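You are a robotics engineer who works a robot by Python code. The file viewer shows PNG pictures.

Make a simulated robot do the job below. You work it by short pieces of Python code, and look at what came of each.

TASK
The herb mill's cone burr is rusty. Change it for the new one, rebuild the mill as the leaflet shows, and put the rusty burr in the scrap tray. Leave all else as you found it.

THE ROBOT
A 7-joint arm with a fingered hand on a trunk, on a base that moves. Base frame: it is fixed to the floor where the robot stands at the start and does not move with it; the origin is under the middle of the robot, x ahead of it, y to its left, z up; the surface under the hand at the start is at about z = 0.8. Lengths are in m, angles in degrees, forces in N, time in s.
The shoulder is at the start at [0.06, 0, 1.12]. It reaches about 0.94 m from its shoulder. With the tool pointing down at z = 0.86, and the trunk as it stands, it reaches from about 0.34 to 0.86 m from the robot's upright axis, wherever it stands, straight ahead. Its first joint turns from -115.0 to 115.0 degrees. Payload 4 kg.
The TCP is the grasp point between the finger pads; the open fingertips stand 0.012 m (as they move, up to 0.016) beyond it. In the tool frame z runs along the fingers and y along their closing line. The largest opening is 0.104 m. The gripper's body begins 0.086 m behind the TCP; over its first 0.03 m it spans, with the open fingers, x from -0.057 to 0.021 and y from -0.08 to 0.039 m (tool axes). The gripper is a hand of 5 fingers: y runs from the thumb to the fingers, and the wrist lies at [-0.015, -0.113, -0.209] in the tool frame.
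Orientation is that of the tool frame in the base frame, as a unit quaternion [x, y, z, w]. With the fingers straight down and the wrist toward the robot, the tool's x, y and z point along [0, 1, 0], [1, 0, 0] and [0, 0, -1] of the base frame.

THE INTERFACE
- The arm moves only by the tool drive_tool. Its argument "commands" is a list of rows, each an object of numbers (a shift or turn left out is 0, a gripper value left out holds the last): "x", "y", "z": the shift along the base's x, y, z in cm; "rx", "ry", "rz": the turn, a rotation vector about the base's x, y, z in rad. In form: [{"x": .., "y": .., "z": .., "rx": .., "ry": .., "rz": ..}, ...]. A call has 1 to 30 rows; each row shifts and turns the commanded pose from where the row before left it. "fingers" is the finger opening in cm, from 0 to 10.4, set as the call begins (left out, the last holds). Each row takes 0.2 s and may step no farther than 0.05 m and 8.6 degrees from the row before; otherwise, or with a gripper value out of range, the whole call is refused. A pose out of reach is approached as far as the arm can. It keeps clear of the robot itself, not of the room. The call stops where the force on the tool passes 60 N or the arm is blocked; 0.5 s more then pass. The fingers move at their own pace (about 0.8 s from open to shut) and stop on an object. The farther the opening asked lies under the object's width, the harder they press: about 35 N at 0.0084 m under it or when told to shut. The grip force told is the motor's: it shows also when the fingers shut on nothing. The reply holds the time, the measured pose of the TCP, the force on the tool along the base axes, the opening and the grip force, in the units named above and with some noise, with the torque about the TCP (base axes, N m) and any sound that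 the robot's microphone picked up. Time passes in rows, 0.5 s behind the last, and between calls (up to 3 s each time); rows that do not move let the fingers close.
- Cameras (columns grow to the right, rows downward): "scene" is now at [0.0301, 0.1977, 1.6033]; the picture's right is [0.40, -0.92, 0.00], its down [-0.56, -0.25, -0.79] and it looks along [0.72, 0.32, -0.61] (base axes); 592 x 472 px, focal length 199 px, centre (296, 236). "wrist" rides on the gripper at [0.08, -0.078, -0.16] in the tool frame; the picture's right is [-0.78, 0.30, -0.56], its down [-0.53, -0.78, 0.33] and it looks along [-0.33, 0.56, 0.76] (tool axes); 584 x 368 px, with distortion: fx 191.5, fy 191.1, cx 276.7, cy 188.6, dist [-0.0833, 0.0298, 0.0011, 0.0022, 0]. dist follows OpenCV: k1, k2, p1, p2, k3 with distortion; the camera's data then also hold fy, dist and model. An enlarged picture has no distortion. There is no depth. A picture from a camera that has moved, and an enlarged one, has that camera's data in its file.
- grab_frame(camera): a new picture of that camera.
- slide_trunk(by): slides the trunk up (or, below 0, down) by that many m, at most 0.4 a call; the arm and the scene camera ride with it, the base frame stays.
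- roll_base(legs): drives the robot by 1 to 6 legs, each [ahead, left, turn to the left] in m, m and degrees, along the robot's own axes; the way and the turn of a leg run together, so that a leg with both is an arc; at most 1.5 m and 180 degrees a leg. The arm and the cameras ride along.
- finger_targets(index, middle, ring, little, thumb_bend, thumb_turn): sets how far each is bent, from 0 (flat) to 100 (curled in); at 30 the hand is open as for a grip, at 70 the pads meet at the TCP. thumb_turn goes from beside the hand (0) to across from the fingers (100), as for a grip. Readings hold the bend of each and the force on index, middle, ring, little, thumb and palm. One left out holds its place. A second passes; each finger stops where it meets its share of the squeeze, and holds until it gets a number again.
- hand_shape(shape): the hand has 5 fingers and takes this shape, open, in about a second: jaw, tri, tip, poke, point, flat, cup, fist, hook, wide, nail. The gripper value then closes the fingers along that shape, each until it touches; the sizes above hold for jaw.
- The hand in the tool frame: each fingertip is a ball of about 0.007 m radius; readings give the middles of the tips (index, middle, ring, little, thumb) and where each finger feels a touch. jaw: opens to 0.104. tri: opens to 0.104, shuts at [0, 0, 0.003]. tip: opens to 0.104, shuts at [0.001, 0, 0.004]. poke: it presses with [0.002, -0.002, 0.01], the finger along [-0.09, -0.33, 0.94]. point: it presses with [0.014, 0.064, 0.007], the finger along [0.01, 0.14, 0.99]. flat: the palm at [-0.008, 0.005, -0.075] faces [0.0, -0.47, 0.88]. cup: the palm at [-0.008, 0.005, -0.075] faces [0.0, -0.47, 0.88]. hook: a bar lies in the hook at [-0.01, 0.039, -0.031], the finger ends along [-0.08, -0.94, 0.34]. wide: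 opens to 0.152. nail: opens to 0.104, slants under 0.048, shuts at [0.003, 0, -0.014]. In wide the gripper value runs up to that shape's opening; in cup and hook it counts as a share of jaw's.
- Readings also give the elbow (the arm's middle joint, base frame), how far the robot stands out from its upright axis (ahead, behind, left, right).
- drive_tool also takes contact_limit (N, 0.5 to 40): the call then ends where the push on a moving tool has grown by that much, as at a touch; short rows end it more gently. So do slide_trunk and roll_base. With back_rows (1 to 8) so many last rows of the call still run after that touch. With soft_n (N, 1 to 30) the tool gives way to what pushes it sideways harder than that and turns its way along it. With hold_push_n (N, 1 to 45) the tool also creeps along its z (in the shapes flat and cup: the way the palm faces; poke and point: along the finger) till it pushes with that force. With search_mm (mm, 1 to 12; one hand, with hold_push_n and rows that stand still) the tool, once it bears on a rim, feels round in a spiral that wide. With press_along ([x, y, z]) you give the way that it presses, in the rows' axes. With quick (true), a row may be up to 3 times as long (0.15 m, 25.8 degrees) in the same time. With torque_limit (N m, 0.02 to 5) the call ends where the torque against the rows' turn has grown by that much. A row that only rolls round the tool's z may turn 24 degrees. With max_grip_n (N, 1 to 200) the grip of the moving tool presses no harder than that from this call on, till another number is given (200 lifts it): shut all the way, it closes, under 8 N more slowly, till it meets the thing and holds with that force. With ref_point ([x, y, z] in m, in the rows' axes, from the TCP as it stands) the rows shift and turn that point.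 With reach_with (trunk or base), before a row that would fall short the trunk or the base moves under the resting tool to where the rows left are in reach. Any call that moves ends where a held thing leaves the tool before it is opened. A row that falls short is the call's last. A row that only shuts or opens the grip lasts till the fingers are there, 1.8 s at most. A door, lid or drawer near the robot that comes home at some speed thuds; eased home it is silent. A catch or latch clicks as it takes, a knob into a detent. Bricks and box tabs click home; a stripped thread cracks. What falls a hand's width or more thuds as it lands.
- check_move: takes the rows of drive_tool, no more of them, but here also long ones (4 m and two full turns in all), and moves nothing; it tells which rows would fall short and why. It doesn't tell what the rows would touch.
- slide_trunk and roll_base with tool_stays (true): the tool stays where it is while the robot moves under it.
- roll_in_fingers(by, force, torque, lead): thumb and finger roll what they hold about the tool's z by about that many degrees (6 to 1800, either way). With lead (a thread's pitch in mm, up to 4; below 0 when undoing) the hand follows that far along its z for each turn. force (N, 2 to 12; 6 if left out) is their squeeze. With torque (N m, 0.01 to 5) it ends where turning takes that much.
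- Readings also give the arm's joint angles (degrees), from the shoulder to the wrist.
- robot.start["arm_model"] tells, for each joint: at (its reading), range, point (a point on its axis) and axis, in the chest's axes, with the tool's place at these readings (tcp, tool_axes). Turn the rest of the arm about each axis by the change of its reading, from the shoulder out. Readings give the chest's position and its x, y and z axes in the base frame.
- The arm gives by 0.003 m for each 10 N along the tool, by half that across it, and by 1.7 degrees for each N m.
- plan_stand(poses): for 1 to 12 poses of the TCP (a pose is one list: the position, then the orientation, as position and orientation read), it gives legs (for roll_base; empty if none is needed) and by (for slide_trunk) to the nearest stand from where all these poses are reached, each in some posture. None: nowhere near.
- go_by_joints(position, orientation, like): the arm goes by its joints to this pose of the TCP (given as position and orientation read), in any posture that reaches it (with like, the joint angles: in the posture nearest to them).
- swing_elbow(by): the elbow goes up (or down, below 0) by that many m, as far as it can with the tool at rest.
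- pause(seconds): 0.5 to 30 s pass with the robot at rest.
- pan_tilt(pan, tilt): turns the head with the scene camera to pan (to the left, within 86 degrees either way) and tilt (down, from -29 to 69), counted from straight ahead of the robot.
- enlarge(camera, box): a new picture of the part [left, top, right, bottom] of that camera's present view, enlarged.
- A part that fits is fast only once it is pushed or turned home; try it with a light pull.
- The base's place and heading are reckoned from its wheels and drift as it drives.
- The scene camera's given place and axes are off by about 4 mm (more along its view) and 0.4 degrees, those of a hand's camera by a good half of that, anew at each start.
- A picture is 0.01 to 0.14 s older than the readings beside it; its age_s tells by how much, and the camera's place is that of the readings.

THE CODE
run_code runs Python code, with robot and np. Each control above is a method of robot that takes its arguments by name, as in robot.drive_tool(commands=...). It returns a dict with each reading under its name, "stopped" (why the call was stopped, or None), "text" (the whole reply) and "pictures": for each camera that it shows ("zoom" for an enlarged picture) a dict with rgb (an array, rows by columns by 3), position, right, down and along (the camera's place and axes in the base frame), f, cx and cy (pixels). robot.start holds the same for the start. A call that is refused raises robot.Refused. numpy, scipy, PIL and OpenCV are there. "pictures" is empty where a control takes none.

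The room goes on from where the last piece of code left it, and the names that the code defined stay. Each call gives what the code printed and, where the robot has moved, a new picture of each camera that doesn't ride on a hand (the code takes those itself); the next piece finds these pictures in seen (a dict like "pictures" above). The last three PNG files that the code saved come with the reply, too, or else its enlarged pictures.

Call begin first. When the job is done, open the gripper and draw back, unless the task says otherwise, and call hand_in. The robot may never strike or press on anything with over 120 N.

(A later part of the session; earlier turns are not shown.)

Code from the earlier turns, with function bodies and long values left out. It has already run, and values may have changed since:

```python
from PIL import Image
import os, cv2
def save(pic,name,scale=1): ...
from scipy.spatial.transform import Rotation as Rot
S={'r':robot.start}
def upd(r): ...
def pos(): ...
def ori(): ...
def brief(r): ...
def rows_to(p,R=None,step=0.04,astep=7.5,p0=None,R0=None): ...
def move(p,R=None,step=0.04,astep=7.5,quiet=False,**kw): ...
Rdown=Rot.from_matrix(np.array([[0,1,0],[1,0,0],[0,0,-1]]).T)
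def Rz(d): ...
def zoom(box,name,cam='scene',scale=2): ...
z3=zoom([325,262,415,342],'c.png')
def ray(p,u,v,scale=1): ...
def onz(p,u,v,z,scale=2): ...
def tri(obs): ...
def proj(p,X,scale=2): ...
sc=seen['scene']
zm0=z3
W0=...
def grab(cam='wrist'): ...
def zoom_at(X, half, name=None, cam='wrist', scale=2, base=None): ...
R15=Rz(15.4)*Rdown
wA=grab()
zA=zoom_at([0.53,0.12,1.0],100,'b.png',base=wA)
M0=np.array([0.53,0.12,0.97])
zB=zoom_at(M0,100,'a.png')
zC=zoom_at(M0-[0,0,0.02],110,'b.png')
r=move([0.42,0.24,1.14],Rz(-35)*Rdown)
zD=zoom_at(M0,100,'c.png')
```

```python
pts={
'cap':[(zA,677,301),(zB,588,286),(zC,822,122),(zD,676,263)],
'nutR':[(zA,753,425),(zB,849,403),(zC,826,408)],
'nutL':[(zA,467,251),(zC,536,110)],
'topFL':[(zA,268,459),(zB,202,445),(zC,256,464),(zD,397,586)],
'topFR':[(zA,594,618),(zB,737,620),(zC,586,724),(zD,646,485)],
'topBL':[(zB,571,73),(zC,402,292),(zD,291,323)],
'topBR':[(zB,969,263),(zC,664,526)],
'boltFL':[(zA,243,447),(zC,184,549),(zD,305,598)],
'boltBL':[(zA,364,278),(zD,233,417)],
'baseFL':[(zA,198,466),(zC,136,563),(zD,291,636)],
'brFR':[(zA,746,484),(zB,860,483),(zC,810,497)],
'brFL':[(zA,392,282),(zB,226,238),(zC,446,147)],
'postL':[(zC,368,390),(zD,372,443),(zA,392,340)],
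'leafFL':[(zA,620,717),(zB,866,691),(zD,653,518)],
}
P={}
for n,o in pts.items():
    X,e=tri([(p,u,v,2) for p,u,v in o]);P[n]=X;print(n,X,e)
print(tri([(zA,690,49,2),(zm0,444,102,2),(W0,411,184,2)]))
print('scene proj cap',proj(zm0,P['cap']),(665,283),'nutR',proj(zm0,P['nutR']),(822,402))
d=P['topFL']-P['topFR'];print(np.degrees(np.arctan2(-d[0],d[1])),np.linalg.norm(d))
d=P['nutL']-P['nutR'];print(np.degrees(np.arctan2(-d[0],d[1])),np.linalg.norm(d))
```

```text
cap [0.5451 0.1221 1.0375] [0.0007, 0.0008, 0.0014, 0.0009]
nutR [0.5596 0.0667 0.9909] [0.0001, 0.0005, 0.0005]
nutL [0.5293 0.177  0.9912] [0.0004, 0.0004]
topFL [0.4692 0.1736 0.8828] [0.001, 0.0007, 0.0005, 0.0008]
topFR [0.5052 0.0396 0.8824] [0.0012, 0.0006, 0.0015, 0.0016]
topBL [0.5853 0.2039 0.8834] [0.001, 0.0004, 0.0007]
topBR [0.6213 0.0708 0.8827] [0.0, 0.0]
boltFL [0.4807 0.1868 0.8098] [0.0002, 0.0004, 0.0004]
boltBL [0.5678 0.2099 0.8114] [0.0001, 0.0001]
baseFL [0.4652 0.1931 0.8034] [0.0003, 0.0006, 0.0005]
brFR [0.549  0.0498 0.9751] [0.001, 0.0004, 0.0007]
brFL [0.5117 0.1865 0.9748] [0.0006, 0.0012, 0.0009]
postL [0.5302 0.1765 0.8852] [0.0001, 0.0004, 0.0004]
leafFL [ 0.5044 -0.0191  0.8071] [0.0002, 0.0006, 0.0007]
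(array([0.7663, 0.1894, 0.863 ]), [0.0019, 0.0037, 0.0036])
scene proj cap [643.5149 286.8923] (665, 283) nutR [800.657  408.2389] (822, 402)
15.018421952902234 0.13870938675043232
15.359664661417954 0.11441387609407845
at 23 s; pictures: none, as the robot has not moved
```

```python
C=np.array([0.5448,0.1220]); YAW=15.1
eA=np.array([np.cos(np.radians(YAW)),np.sin(np.radians(YAW)),0]); eL=np.array([-eA[1],eA[0],0]); eZ=np.array([0,0,1.])
def MP(a,l,z): return np.array([C[0],C[1],0])+a*eA+l*eL+z*eZ
def toM(X):
    d=np.array(X)-MP(0,0,0); return np.array([d@eA,d@eL,d[2]])
def projN(p,X):
    d=X-np.array(p['position'])
    x,y,z=d@np.array(p['right']),d@np.array(p['down']),d@np.array(p['along'])
    x=x/z;y=y/z
    if p.get('dist') is not None and np.any(p['dist']):
        k1,k2,p1,p2,k3=p['dist'];r2=x*x+y*y;g=1+k1*r2+k2*r2*r2+k3*r2**3
        x,y=x*g+2*p1*x*y+p2*(r2+2*x*x), y*g+p1*(r2+2*y*y)+2*p2*x*y
    return p['f']*x+p['cx'],p.get('fy',p['f'])*y+p['cy']
def rect(p,O,ex,ey,xr,yr,name=None,ppm=6,grid=10):
    # picture of plane O+x*ex+y*ey ; xr,yr in mm ; y up
    xs=np.arange(xr[0],xr[1],1/ppm); ys=np.arange(yr[1],yr[0],-1/ppm)
    X=np.array(O)+xs[None,:,None]*1e-3*ex+ys[:,None,None]*1e-3*ey
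    u,v=projN(p,X)
    im=cv2.remap(np.ascontiguousarray(p['rgb']).astype('uint8'),u.astype('float32'),v.astype('float32'),cv2.INTER_CUBIC)
    if grid:
        ov=im.copy()
        for x in range(int(np.ceil(xr[0]/grid))*grid,int(xr[1])+1,grid):
            c=int(round((x-xr[0])*ppm)); cv2.line(ov,(c,0),(c,im.shape[0]),(0,255,255),1)
        for y in range(int(np.ceil(yr[0]/grid))*grid,int(yr[1])+1,grid):
            c=int(round((yr[1]-y)*ppm)); cv2.line(ov,(0,c),(im.shape[1],c),(0,255,255),1)
        im=cv2.addWeighted(im,0.65,ov,0.35,0)
        for x in range(int(np.ceil(xr[0]/grid))*grid,int(xr[1])+1,grid):
            c=int(round((x-xr[0])*ppm)); cv2.putText(im,str(x),(c+2,12),0,0.4,(255,255,0),1)
        for y in range(int(np.ceil(yr[0]/grid))*grid,int(yr[1])+1,grid):
            c=int(round((yr[1]-y)*ppm)); cv2.putText(im,str(y),(2,c-2),0,0.4,(255,255,0),1)
    if name: Image.fromarray(im).save(name)
    return im
def side(p,xy,xr,zr,name=None,ppm=6,grid=10):
    d=np.array([xy[0],xy[1],0])-np.array(p['position'])*[1,1,0]; d/=np.linalg.norm(d)
    ex=np.array([d[1],-d[0],0])
    return rect(p,[xy[0],xy[1],0],ex,eZ,xr,zr,name,ppm,grid)
def top(p,xy,z,half,name=None,ppm=6,grid=10):
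    return rect(p,[xy[0],xy[1],z],-eL,eA,(-half,half),(-half,half),name,ppm,grid)
side(zC,C,(-80,80),(870,1050),'a.png')
top(zB,C,0.991,80,'b.png')
top(zB,C,1.0375,110,'c.png',ppm=5)
print(zC['position'])
```

```text
[0.2507 0.0801 1.119 ]
at 23 s; pictures: a.png, b.png, c.png
```

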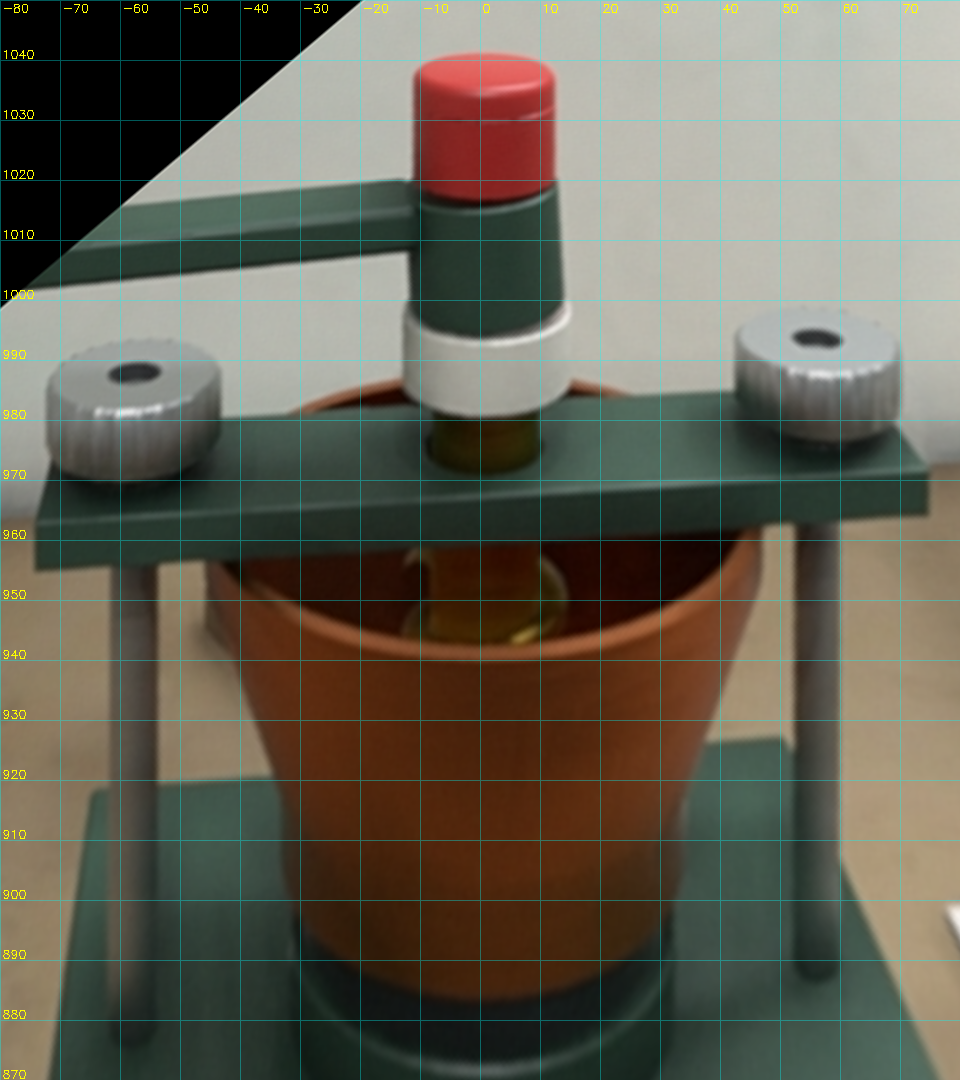

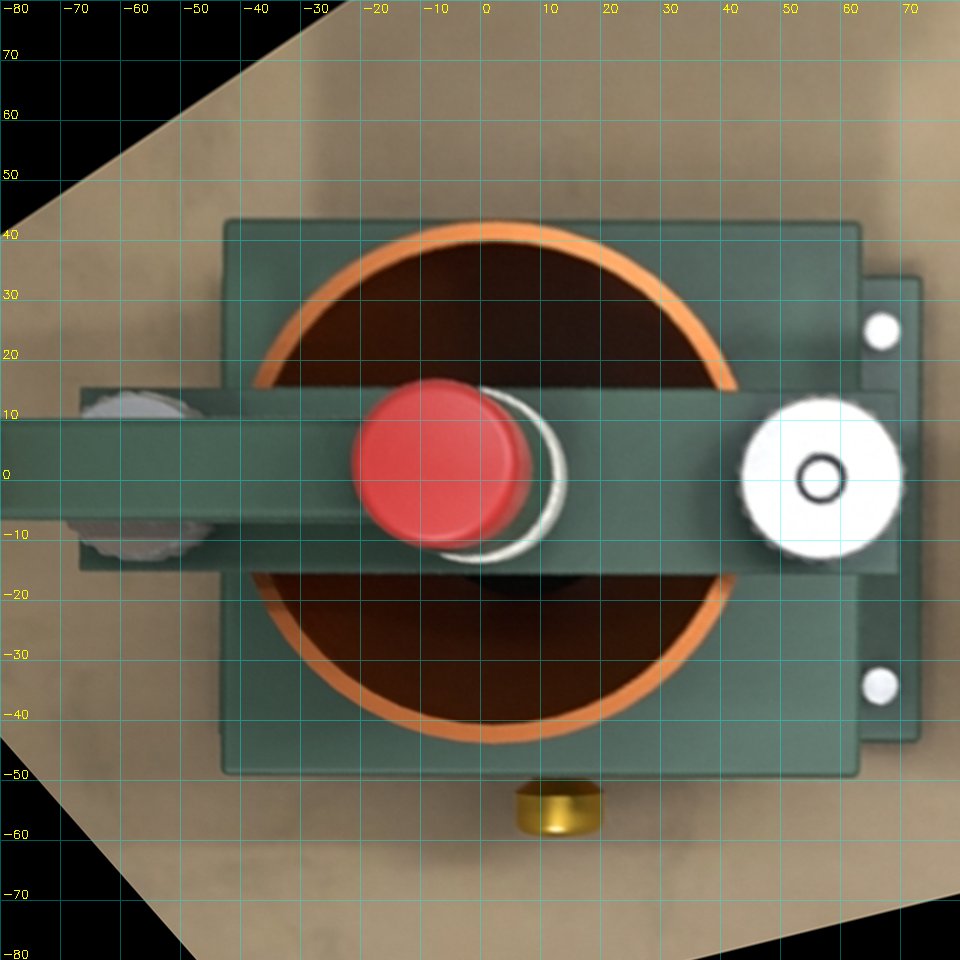

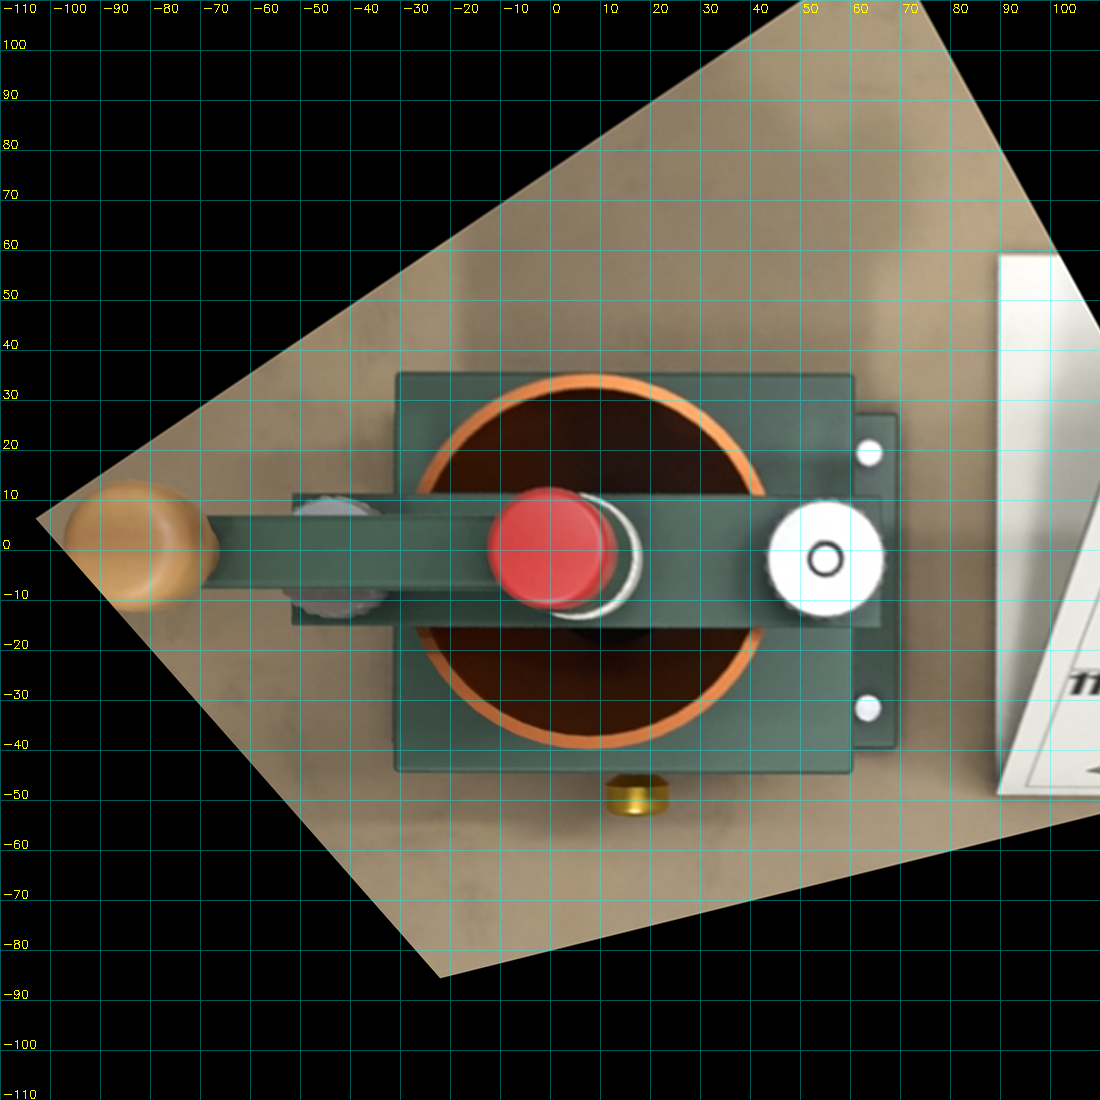

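```python
r=move([0.42,0.22,1.2],R15)
Z=dict(x=0,y=0,z=0)
def fing(cm,n=3,**kw):
    r=upd(robot.drive_tool(commands=[Z]*n,fingers=cm,**kw)); return r
tips={}
for sh in ['tri','tip','jaw']:
    r=upd(robot.hand_shape(shape=sh))
    for g in [10.4,8,6,4,2.6,1.6]:
        r=fing(g,2)
        tips[sh,g]=np.array(r['fingertips'])
        print(sh,g,r['finger_gap'],r['bend'],(np.array(r['fingertips'])*1000).round(1).tolist())
        if g==2.6: save(grab(),sh+'.png',2)
```

```text
stop: None pos [0.4196, 0.2199, 1.1986] q [0.604, 0.797, 0.003, -0.002] F [0.4, 0.8, 0.1] T [0.0, -0.02, 0.0] gap 0.1036 gf 0.1 ff [0.1, 0.1, 0.0, 0.0, 0.0, 0.0]
tri 10.4 0.1019 [31.0, 30.0, 95.0, 96.0, 30.0, 97.0] [[7.4, 58.6, 3.3], [-9.0, 59.1, 4.0], [-24.7, -7.1, -54.5], [-37.6, -8.1, -60.3], [-0.1, -59.8, 1.8]]
tri 8 0.0778 [40.0, 39.0, 95.0, 96.0, 40.0, 99.0] [[9.5, 46.4, 4.1], [-9.2, 47.0, 4.6], [-24.7, -7.1, -54.5], [-36.2, -7.4, -62.3], [-0.3, -47.0, 2.9]]
tri 6 0.0587 [47.0, 47.0, 95.0, 96.0, 48.0, 100.0] [[9.2, 37.1, 4.4], [-9.1, 37.0, 4.4], [-24.7, -7.1, -54.5], [-37.4, -7.3, -62.3], [-0.9, -36.6, 2.4]]
tri 4 0.0404 [55.0, 55.0, 95.0, 96.0, 54.0, 100.0] [[8.5, 27.4, 3.4], [-8.6, 26.1, 4.4], [-24.7, -7.1, -54.5], [-36.1, -7.8, -61.6], [-0.1, -26.3, 4.0]]
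tri 2.6 0.0246 [60.0, 60.0, 95.0, 96.0, 61.0, 100.0] [[8.8, 20.3, 3.5], [-9.2, 19.9, 3.7], [-24.7, -7.1, -54.5], [-35.6, -7.5, -60.6], [0.5, -19.9, 3.0]]
tri 1.6 0.0153 [63.0, 64.0, 95.0, 96.0, 64.0, 100.0] [[8.8, 14.9, 4.0], [-9.8, 16.4, 4.4], [-24.7, -7.1, -54.5], [-36.1, -8.0, -62.3], [-0.3, -16.3, 2.8]]
tip 10.4 0.099 [30.0, 93.0, 95.0, 96.0, 34.0, 97.0] [[1.3, 58.0, 2.1], [-9.0, -3.7, -46.8], [-24.7, -7.1, -54.5], [-36.1, -8.0, -62.3], [-0.5, -58.9, 1.2]]
tip 8 0.0814 [39.0, 93.0, 95.0, 96.0, 39.0, 99.0] [[-0.5, 47.2, 4.0], [-9.0, -3.7, -46.8], [-24.7, -7.1, -54.5], [-36.8, -8.0, -60.5], [0.1, -48.4, 3.2]]
tip 6 0.0578 [47.0, 93.0, 95.0, 96.0, 49.0, 100.0] [[-0.5, 36.6, 4.1], [-8.4, -3.6, -47.8], [-24.7, -7.1, -54.5], [-35.9, -8.5, -61.2], [-0.4, -36.8, 3.2]]
tip 4 0.0401 [55.0, 93.0, 95.0, 96.0, 55.0, 100.0] [[0.2, 25.7, 4.5], [-8.5, -4.3, -47.4], [-25.4, -7.6, -55.1], [-37.2, -8.1, -62.3], [-0.3, -28.0, 3.3]]
tip 2.6 0.0248 [60.0, 93.0, 95.0, 96.0, 60.0, 100.0] [[0.1, 18.9, 4.0], [-8.5, -4.3, -47.4], [-24.9, -7.0, -55.2], [-36.1, -7.9, -61.1], [0.3, -20.7, 3.3]]
tip 1.6 0.0139 [65.0, 93.0, 95.0, 96.0, 64.0, 100.0] [[1.0, 14.2, 4.3], [-8.5, -4.3, -47.4], [-24.9, -7.8, -55.3], [-36.9, -7.6, -62.4], [0.3, -14.6, 3.6]]
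jaw 10.4 0.0963 [31.0, 30.0, 30.0, 30.0, 33.0, 97.0] [[5.8, 58.6, 3.6], [-10.9, 59.7, 4.2], [-27.6, 59.2, 0.2], [-43.0, 56.8, -19.1], [0.5, -58.8, 2.5]]
jaw 8 0.0783 [40.0, 39.0, 39.0, 40.0, 40.0, 99.0] [[5.2, 46.0, 3.8], [-10.5, 47.5, 4.5], [-27.2, 48.5, -0.6], [-41.7, 47.9, -14.4], [0.3, -47.3, 3.4]]
jaw 6 0.0589 [47.0, 47.0, 46.0, 47.0, 47.0, 100.0] [[5.6, 37.7, 3.8], [-10.9, 36.9, 4.1], [-26.7, 38.0, 0.3], [-42.3, 39.7, -11.8], [0.1, -38.3, 2.9]]
jaw 4 0.0403 [55.0, 55.0, 54.0, 54.0, 54.0, 100.0] [[6.1, 26.7, 4.3], [-11.5, 27.5, 4.1], [-26.7, 27.8, 0.0], [-42.3, 30.8, -12.6], [0.0, -28.0, 2.7]]
jaw 2.6 0.0265 [60.0, 60.0, 60.0, 60.0, 60.0, 100.0] [[6.2, 20.5, 4.3], [-10.8, 20.4, 3.8], [-26.2, 21.3, 0.2], [-42.8, 23.4, -11.9], [-0.5, -20.2, 3.1]]
jaw 1.6 0.017 [66.0, 65.0, 64.0, 64.0, 64.0, 100.0] [[6.1, 13.4, 3.3], [-10.5, 14.2, 2.9], [-27.1, 15.3, 0.2], [-43.8, 18.1, -11.6], [-0.2, -12.7, 1.3]]
at 48 s; pictures: scene, tri.png, tip.png, jaw.png
```

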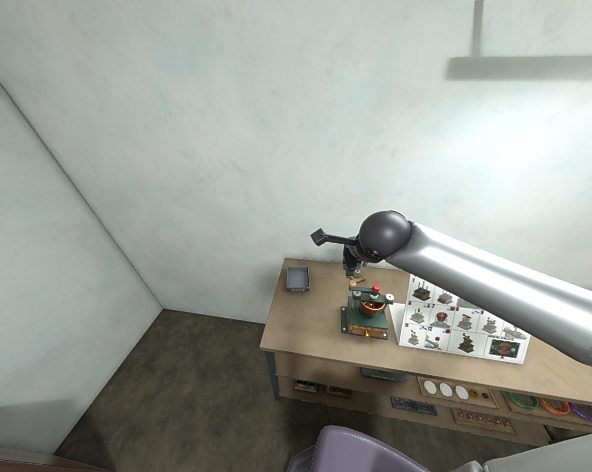

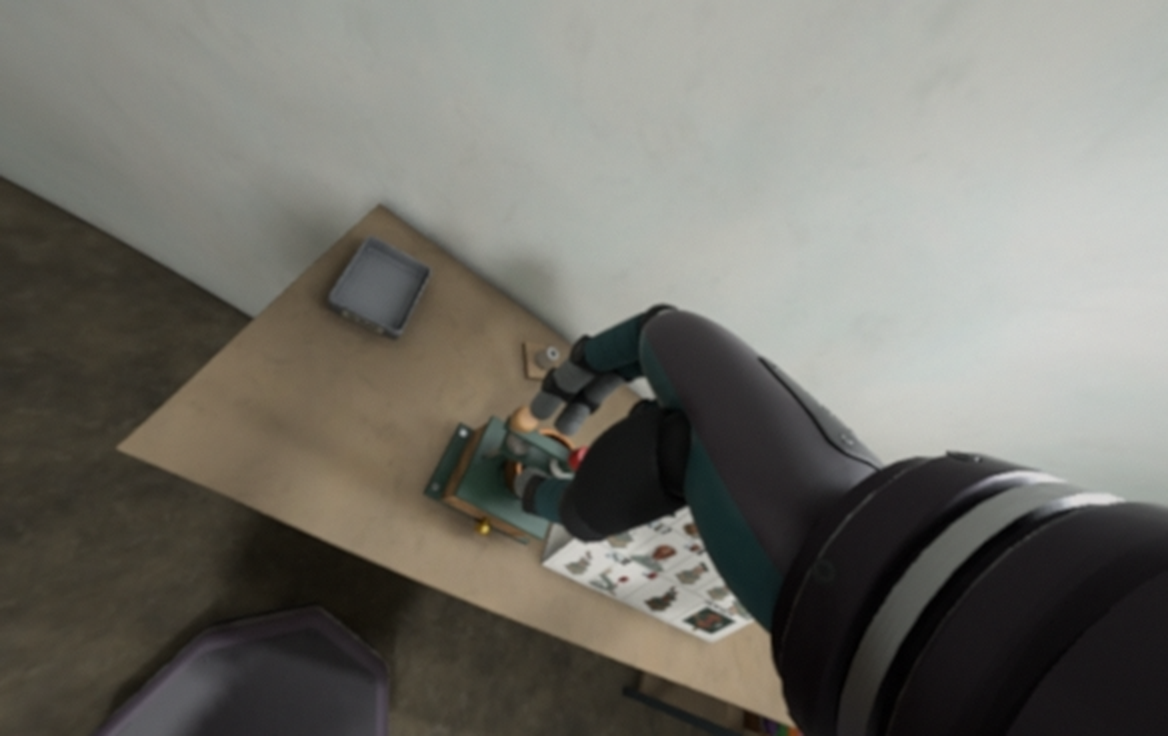

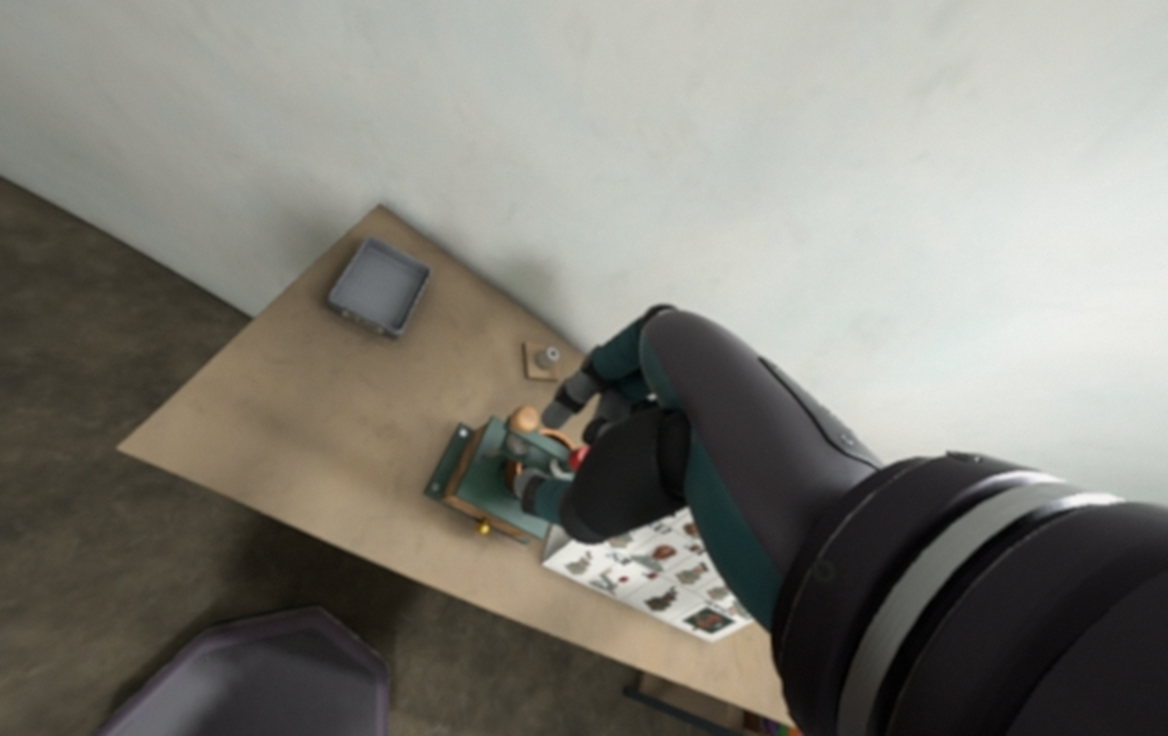

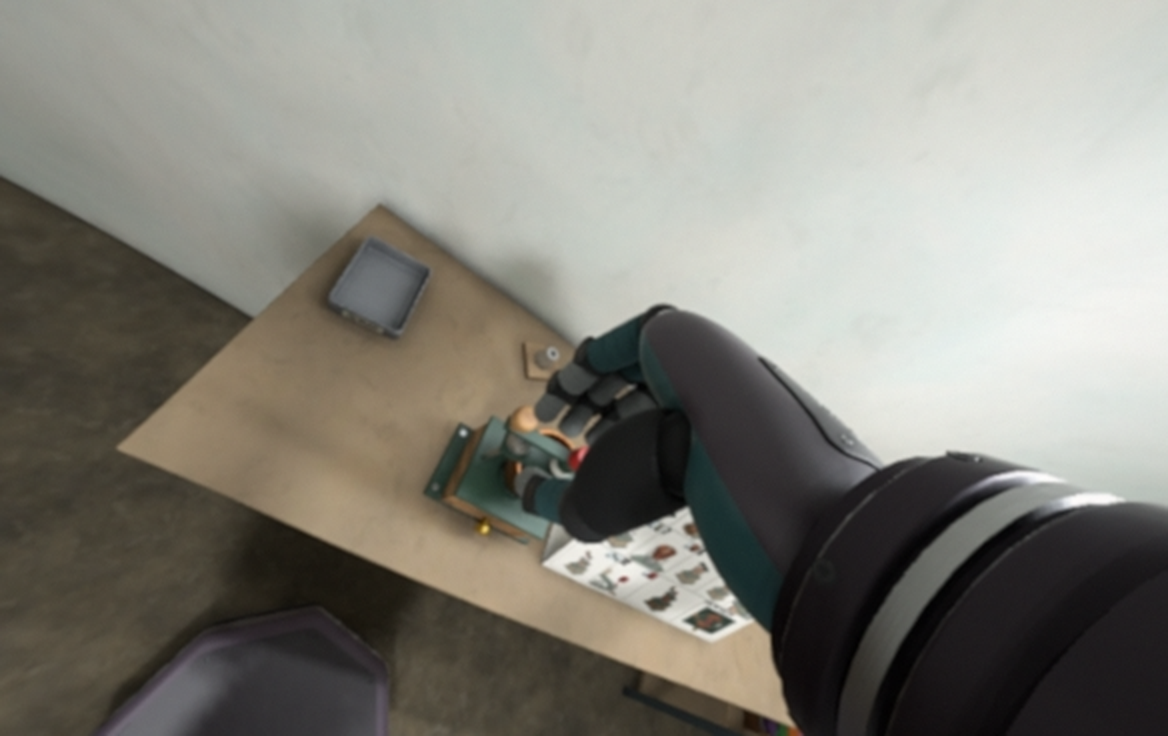

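```python
for i in range(4):
    r=upd(robot.pause(seconds=0.5)); p=grab()
    print(r['position'],r['orientation'],r['force'],p['position'],p['along'],p['right'])
print(r['text'])
def Ry(yaw): return Rz(yaw)*Rdown
for yaw in [-75,-120,60,100]:
    t=robot.check_move(commands=rows_to(MP(0,0,1.12),Ry(yaw),step=0.3,astep=30))['text']; print(yaw,t)
```

```text
[0.4197, 0.2198, 1.1986] [0.604, 0.797, 0.003, -0.002] [0.6, 0.7, 0.0] [0.322  0.2765 1.3603] [ 0.6246 -0.1688 -0.7625] [ 0.4942 -0.6706  0.5532]
[0.4198, 0.2198, 1.1986] [0.604, 0.797, 0.003, -0.002] [0.6, 1.0, 0.3] [0.322  0.2765 1.3603] [ 0.6246 -0.1688 -0.7625] [ 0.4942 -0.6706  0.5532]
[0.4198, 0.2198, 1.1986] [0.604, 0.797, 0.003, -0.002] [0.0, -0.4, -0.7] [0.322  0.2765 1.3603] [ 0.6246 -0.1688 -0.7625] [ 0.4942 -0.6706  0.5532]
[0.4198, 0.2198, 1.1986] [0.604, 0.797, 0.003, -0.002] [0.9, -0.7, -0.4] [0.322  0.2765 1.3603] [ 0.6246 -0.1688 -0.7625] [ 0.4942 -0.6706  0.5532]
clock: 50.3
position: [0.4198, 0.2198, 1.1986]
orientation: [0.604, 0.797, 0.003, -0.002]
force: [0.9, -0.7, -0.4]
mean force: [-0.01, 0.19, -0.12]
torque: [0.01, -0.01, -0.01]
finger_gap: 0.0173
grasp_force: 0.1
shape: jaw
bend: [64.0, 64.0, 64.0, 64.0, 63.0, 100.0]
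finger forces: [0.0, 0.1, 0.0, 0.0, 0.0, 0.1]
fingertips: [[0.0062, 0.0156, 0.0041], [-0.0121, 0.0155, 0.0041], [-0.0271, 0.0153, 0.0002], [-0.0438, 0.0181, -0.0116], [0.0001, -0.0153, 0.0029]]
joint angles: [47.8, 41.6, 118.8, 107.5, -68.3, 75.5, 62.7]
elbow: [0.2186, -0.173, 1.3828]
trunk travel left (down, up): [-0.7, 0.29]
robot x, y, heading: [0.0007, -0.0011, -0.0]
stands out: [0.477, 0.276, 0.283, 0.276]
chest position: [0.0068, 0.006, 1.1208]
chest axes: [[1.0, 0.0, -0.0063], [0.0, 1.0, -0.0059], [0.0063, 0.0059, 1.0]]
head pan, tilt: [23.8, 37.3]
-75 every row is in reach
fingertips at the last pose, as now bent (base frame): [[0.554, 0.109, 1.117], [0.537, 0.104, 1.117], [0.522, 0.099, 1.121], [0.507, 0.093, 1.133], [0.54, 0.137, 1.118]]
-120 every row is in reach
fingertips at the last pose, as now bent (base frame): [[0.542, 0.105, 1.117], [0.527, 0.114, 1.117], [0.513, 0.121, 1.121], [0.498, 0.127, 1.133], [0.552, 0.135, 1.118]]
60 every row is in reach
fingertips at the last pose, as now bent (base frame): [[0.547, 0.137, 1.117], [0.561, 0.129, 1.117], [0.576, 0.122, 1.121], [0.59, 0.115, 1.133], [0.536, 0.108, 1.118]]
100 every row is in reach
fingertips at the last pose, as now bent (base frame): [[0.536, 0.135, 1.117], [0.553, 0.138, 1.117], [0.568, 0.142, 1.121], [0.584, 0.146, 1.133], [0.547, 0.106, 1.118]]
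at 50 s; pictures: scene
```

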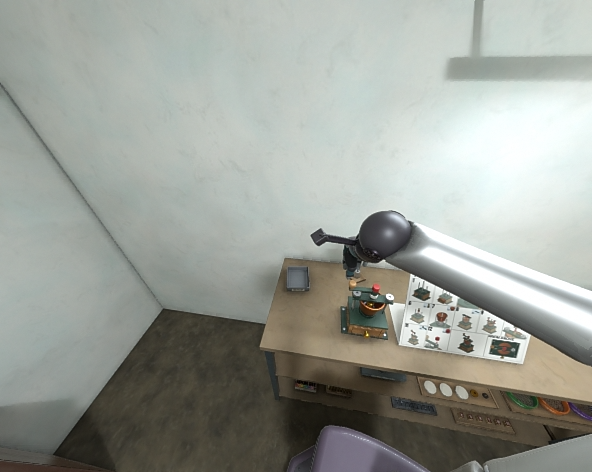

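```python
r=fing(10.4,2)
cal=[]
capT=MP(0,0,1.0375); nutRT=MP(0,-0.057,0.991)
move(MP(-0.03,0.03,1.15),Ry(15))
for yaw in [-120,-75,-30,15,60,100]:
    R=Ry(yaw)
    p=capT-R.apply([0.025,0.0,0.0]); p[2]=1.11
    r=move(p,R,quiet=True); r=upd(robot.pause(seconds=0.6))
    b=grab()
    d=dict(yaw=yaw,pos=pos(),R=ori(),base=b)
    d['cap']=zoom_at(capT,49,base=b); d['nut']=zoom_at(nutRT,49,base=b); d['all']=zoom_at(MP(0,0,0.9),110,base=b)
    cal.append(d); print(yaw,r['joint angles'],r['elbow'])
r=move(MP(0,0,1.12),Ry(15))
rowA=np.hstack([top(d['cap'],capT,capT[2],20,ppm=10,grid=5) for d in cal[:3]]);rowB=np.hstack([top(d['cap'],capT,capT[2],20,ppm=10,grid=5) for d in cal[3:]])
Image.fromarray(np.vstack([rowA,rowB])).save('a.png')
rowA=np.hstack([top(d['nut'],nutRT,nutRT[2],20,ppm=10,grid=5) for d in cal[:3]]);rowB=np.hstack([top(d['nut'],nutRT,nutRT[2],20,ppm=10,grid=5) for d in cal[3:]])
Image.fromarray(np.vstack([rowA,rowB])).save('b.png')
rowA=np.hstack([top(d['all'],C,0.883,100,ppm=2.5,grid=20) for d in cal[:3]]);rowB=np.hstack([top(d['all'],C,0.883,100,ppm=2.5,grid=20) for d in cal[3:]])
Image.fromarray(np.vstack([rowA,rowB])).save('c.png')
```

```text
stop: None pos [0.5068, 0.1424, 1.1507] q [0.608, 0.794, -0.001, 0.002] F [-0.4, 0.2, -0.1] T [-0.01, 0.01, -0.01] gap 0.0957 gf 0.1 ff [0.0, 0.0, 0.0, 0.1, 0.0, 0.0]
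-120 [-10.4, 39.0, 25.7, 65.6, -32.5, 112.0, 152.9] [0.2773, 0.0389, 1.3923]
-75 [-7.5, 23.9, 27.0, 88.2, -45.5, 85.8, 118.7] [0.1987, 0.0182, 1.4427]
-30 [8.5, 12.0, 33.5, 103.5, -47.4, 51.6, 78.6] [0.1322, -0.0126, 1.4628]
15 [36.2, 15.2, 50.6, 103.4, -16.7, 30.6, 6.3] [0.1369, -0.0534, 1.4571]
60 [48.5, 41.0, 73.8, 89.5, -15.3, 49.4, -42.1] [0.2135, -0.172, 1.3859]
100 [35.9, 56.3, 77.6, 70.2, -18.7, 78.1, -72.8] [0.2948, -0.1669, 1.3138]
stop: None pos [0.5452, 0.1233, 1.119] q [0.609, 0.793, -0.002, 0.003] F [-0.3, -0.9, -0.5] T [-0.03, -0.02, 0.01] gap 0.0957 gf 0.1 ff [0.0, 0.0, 0.0, 0.0, 0.1, 0.0]
at 80 s; pictures: scene, a.png, b.png, c.png
```

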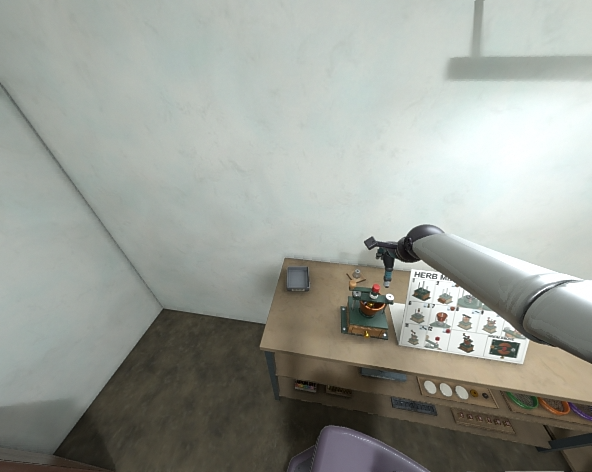

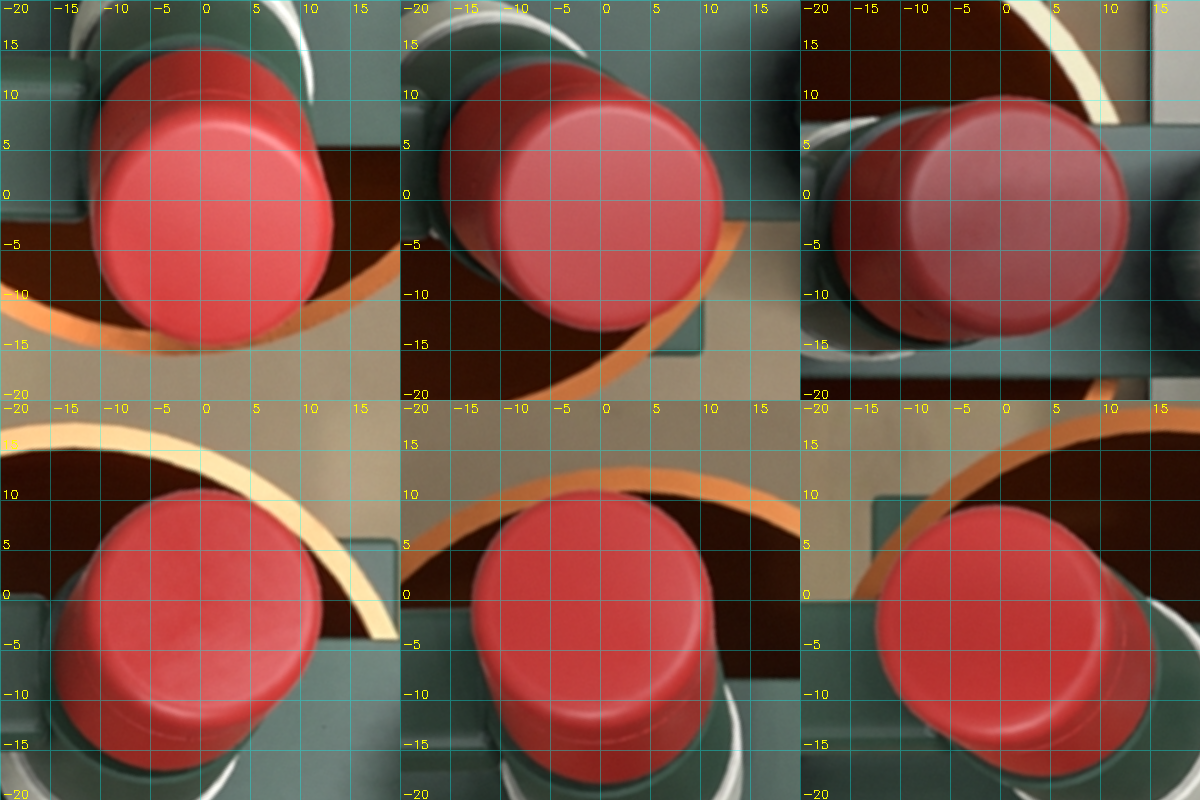

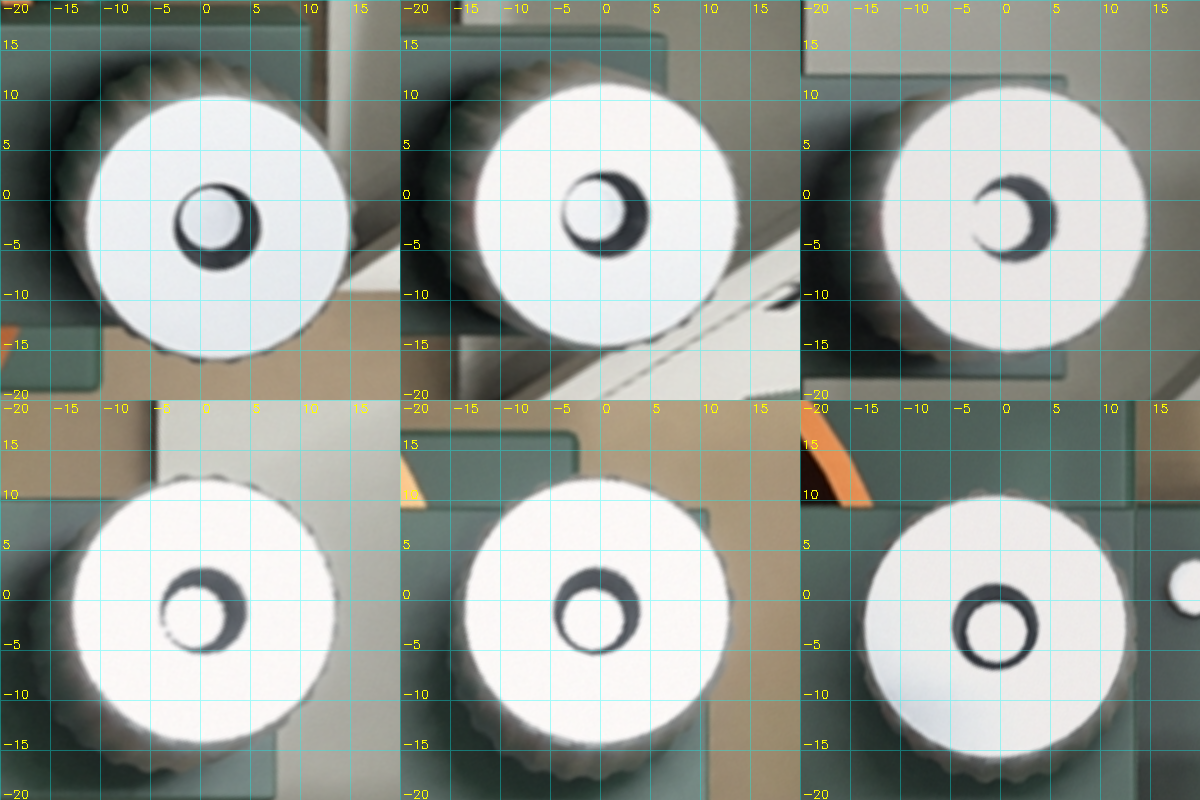

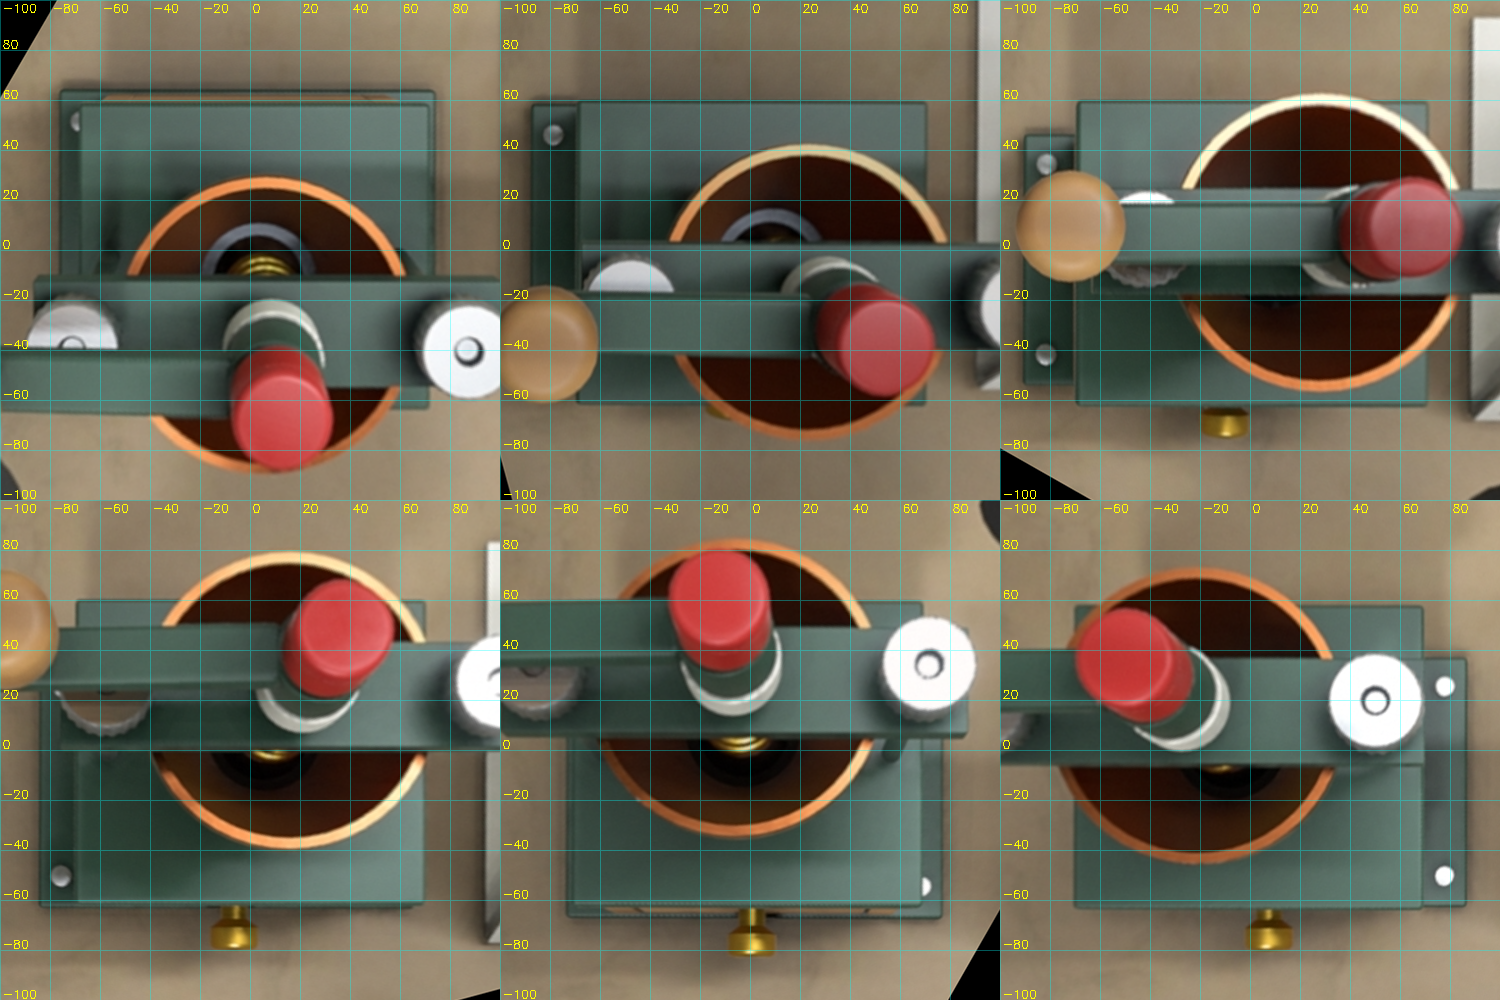

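```python
from scipy.optimize import least_squares
obs=[]
def addrect(name,p,O,x,y):
    X=np.array(O)+x*1e-3*(-eL)+y*1e-3*eA; u,v=proj(p,X,1); obs.append((name,p,u,v))
for d,n,c in zip(cal,[(1.7,-2.7),(0.6,-1.4),(1.4,-1.9),(0.4,-1.1),(-0.3,-1.1),(-0.5,-2.7)],[(1.5,-2.9),(0.5,-1.3),(1.2,-1.6),(0.3,-0.8),(-0.9,-0.8),(-0.6,-2.4)]):
    addrect('nutR',d['nut'],nutRT,*n); addrect('cap',d['cap'],capT,*c)
O=MP(0,0,0.883)
def cpx(i,u,v): return ((u-500*(i%3))/2.5-100, 100-(v-500*(i//3))/2.5)
for i,n,u,v in [(0,'topBL',80,104),(0,'topBR',429,104),(0,'topFR',429,408),(1,'topBL',577,101),(1,'topBR',926,101),(1,'topFR',926,404),(1,'topFL',577,404),(2,'topBL',1077,101),(2,'topBR',1427,101),(2,'topFR',1427,405),(2,'topFL',1077,405),(3,'topBL',76,600),(3,'topBR',425,600),(3,'topFR',425,905),(4,'topBR',922,601),(5,'topBL',1075,605),(5,'topBR',1423,605),(5,'topFL',1074,908),(5,'topFR',1423,908),(1,'boltBL',553,134),(2,'boltBL',1046,164),(2,'boltFL',1046,354),(3,'boltFL',61,876)]:
    addrect(n,cal[i]['all'],O,*cpx(i,u,v))
for n in ['nutR','nutL','topFL','topFR','topBL','topBR','boltFL','boltBL']:
    for p,u,v in pts[n]: obs.append((n,p,(u+.5)/2-.5,(v+.5)/2-.5))
names=sorted({o[0] for o in obs})
def corr(p,c):
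    A=np.array([p['right'],p['down'],p['along']]).T
    q=dict(p); q['position']=np.array(p['position'])+A@c[:3]
    B=A@Rot.from_rotvec(c[3:6]).as_matrix(); q['right'],q['down'],q['along']=B.T
    return q
def res(x):
    c=x[:6]; out=[]
    for n,p,u,v in obs:
        X=x[6+3*names.index(n):9+3*names.index(n)]
        o,d=ray(corr(p,c),u,v); e=(X-o)-d*((X-o)@d); out+=list(e/0.0005)
    return np.array(out+list(c[:3]/0.0025)+list(c[3:]/0.004))
x0=np.concatenate([np.zeros(6)]+[P[n] for n in names])
sol=least_squares(res,x0,x_scale=0.001)
print(sol.x[:3]*1000,np.degrees(sol.x[3:6]),'rms',np.sqrt(np.mean(sol.fun**2))*0.5)
cov=np.linalg.inv(sol.jac.T@sol.jac); print(np.sqrt(np.diag(cov))[:9]*1000)
for i,n in enumerate(names): print(n,sol.x[6+3*i:9+3*i],toM(sol.x[6+3*i:9+3*i])*1000)
CC=sol.x[:6].copy()
```

```text
[ 0.7488 -0.3299 -0.925 ] [-0.1289 -0.0505 -0.1096] rms 0.48215518746510705
[1.405  0.9048 1.895  1.0779 1.1488 0.7051 0.3612 0.2951 2.8131]
boltBL [0.5664 0.2099 0.8111] [ 43.7441  79.27   811.1353]
boltFL [0.479  0.1862 0.8108] [-46.8036  79.1209 810.7756]
cap [0.543  0.1213 1.0396] [  -1.9387   -0.23   1039.5552]
nutL [0.5286 0.1765 0.9918] [ -1.4859  56.8665 991.8475]
nutR [0.558  0.0661 0.9924] [ -1.8368 -57.4157 992.3561]
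topBL [0.5837 0.2041 0.8836] [ 58.9829  69.1292 883.5884]
topBR [0.62   0.0698 0.8837] [ 58.9954 -70.0116 883.6925]
topFL [0.4671 0.173  0.8842] [-61.7081  69.4762 884.2466]
topFR [0.5031 0.0385 0.8841] [-61.9604 -69.726  884.0556]
at 80 s; pictures: none, as the robot has not moved
```

```python
C=np.array([0.5432,0.1213])
def grab(cam='wrist'):
    p=robot.grab_frame(camera=cam)['pictures'][cam]
    return corr(p,CC) if cam=='wrist' else p
def zoom_at(X,half=49,name=None,cam='wrist',scale=2,base=None):
    b=grab(cam) if base is None else base
    u,v=proj(b,X,1)
    H,W=b['rgb'].shape[:2]
    hw=half; hh=half*H/W
    u=min(max(u,hw),W-hw); v=min(max(v,hh),H-hh)
    r=robot.enlarge(camera=cam,box=[int(round(u-hw)),int(round(v-hh)),int(round(u+hw)),int(round(v+hh))])
    p=r['pictures']['zoom']
    if cam=='wrist': p=corr(p,CC)
    if name: save(p,name,scale)
    return p
def rest(s=0.5): return upd(robot.pause(seconds=s))
def err(p,R): return (np.array(p)-pos())*1000, np.degrees((R*ori().inv()).as_rotvec())
def goto(p,R=None,step=0.04,astep=7.5,fine=2,tol=0.35,verbose=False,**kw):
    R=ori() if R is None else R
    r=move(p,R,step,astep,quiet=True,**kw)
    if r['stopped']: brief(r); return r
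    for i in range(fine):
        r=rest(); e,a=err(p,R)
        if verbose: print('  err',e.round(2),a.round(2))
        if np.linalg.norm(e)<tol and np.linalg.norm(a)<0.25: return r
        if np.linalg.norm(e)>12: print('big error',e); return r
        r=move(p,R,quiet=True)
    if fine:
        r=rest(); e,a=err(p,R)
        if verbose: print('  err',e.round(2),a.round(2))
    return r
def st(r=None):
    r=S['r'] if r is None else r
    print('M',(toM(r['position'])*1000).round(1),'stop:',r.get('stopped'),'F',r.get('mean force',r.get('force')),'T',r.get('torque'),'gap',r.get('finger_gap'),'gf',r.get('grasp_force'),'ff',r.get('finger forces'), [l for l in r['text'].split('\n') if 'sound' in l.lower() or 'heard' in l.lower()])
R15=Ry(YAW)
r=goto(MP(0.0,0.16,1.12),R15,fine=4,verbose=True)
b=grab(); save(b,'a.png',2)
rect(b,MP(0,0,0.803),-eL,eA,(-420,80),(-200,360),'b.png',ppm=2,grid=50)
r=goto(MP(0.005,0.16,1.12),R15,fine=4,verbose=True)
r=goto(MP(0.005,0.16,1.10),R15,fine=4,verbose=True)
```

```text
err [ 0.12  2.08 -2.2 ] [ 0.11 -0.23 -0.27]
  err [ 0.62  0.88 -0.2 ] [0.05 0.25 0.31]
  err [ 0.92 -1.22  0.6 ] [ 0.04 -0.32 -0.11]
  err [ 0.22 -0.62  0.3 ] [-0.18  0.14 -0.17]
  err [ 0.02 -0.72 -0.1 ] [-0.18  0.14 -0.17]
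  err [-1.15  1.18 -0.2 ] [ 0.22 -0.46  0.31]
  err [ 1.45 -0.12  0.  ] [ 0.07  0.09 -0.17]
  err [-0.85 -0.82  0.5 ] [ 0.07  0.09 -0.17]
  err [ 0.65  1.68 -1.4 ] [0.16 0.02 0.4 ]
  err [-0.15  0.28  1.9 ] [-0.27  0.21  0.15]
  err [ 0.15 -0.12 -0.2 ] [-0.12 -0.34 -0.59]
  err [-0.75  0.38 -0.2 ] [0.28 0.36 0.24]
  err [-0.65  0.18 -0.7 ] [-0.02  0.16  0.24]
  err [ 1.85 -1.62  0.9 ] [-0.1  -0.5  -0.17]
  err [ 0.85  0.48 -1.6 ] [-0.23 -0.11 -0.17]
at 101 s; pictures: scene, a.png, b.png
```

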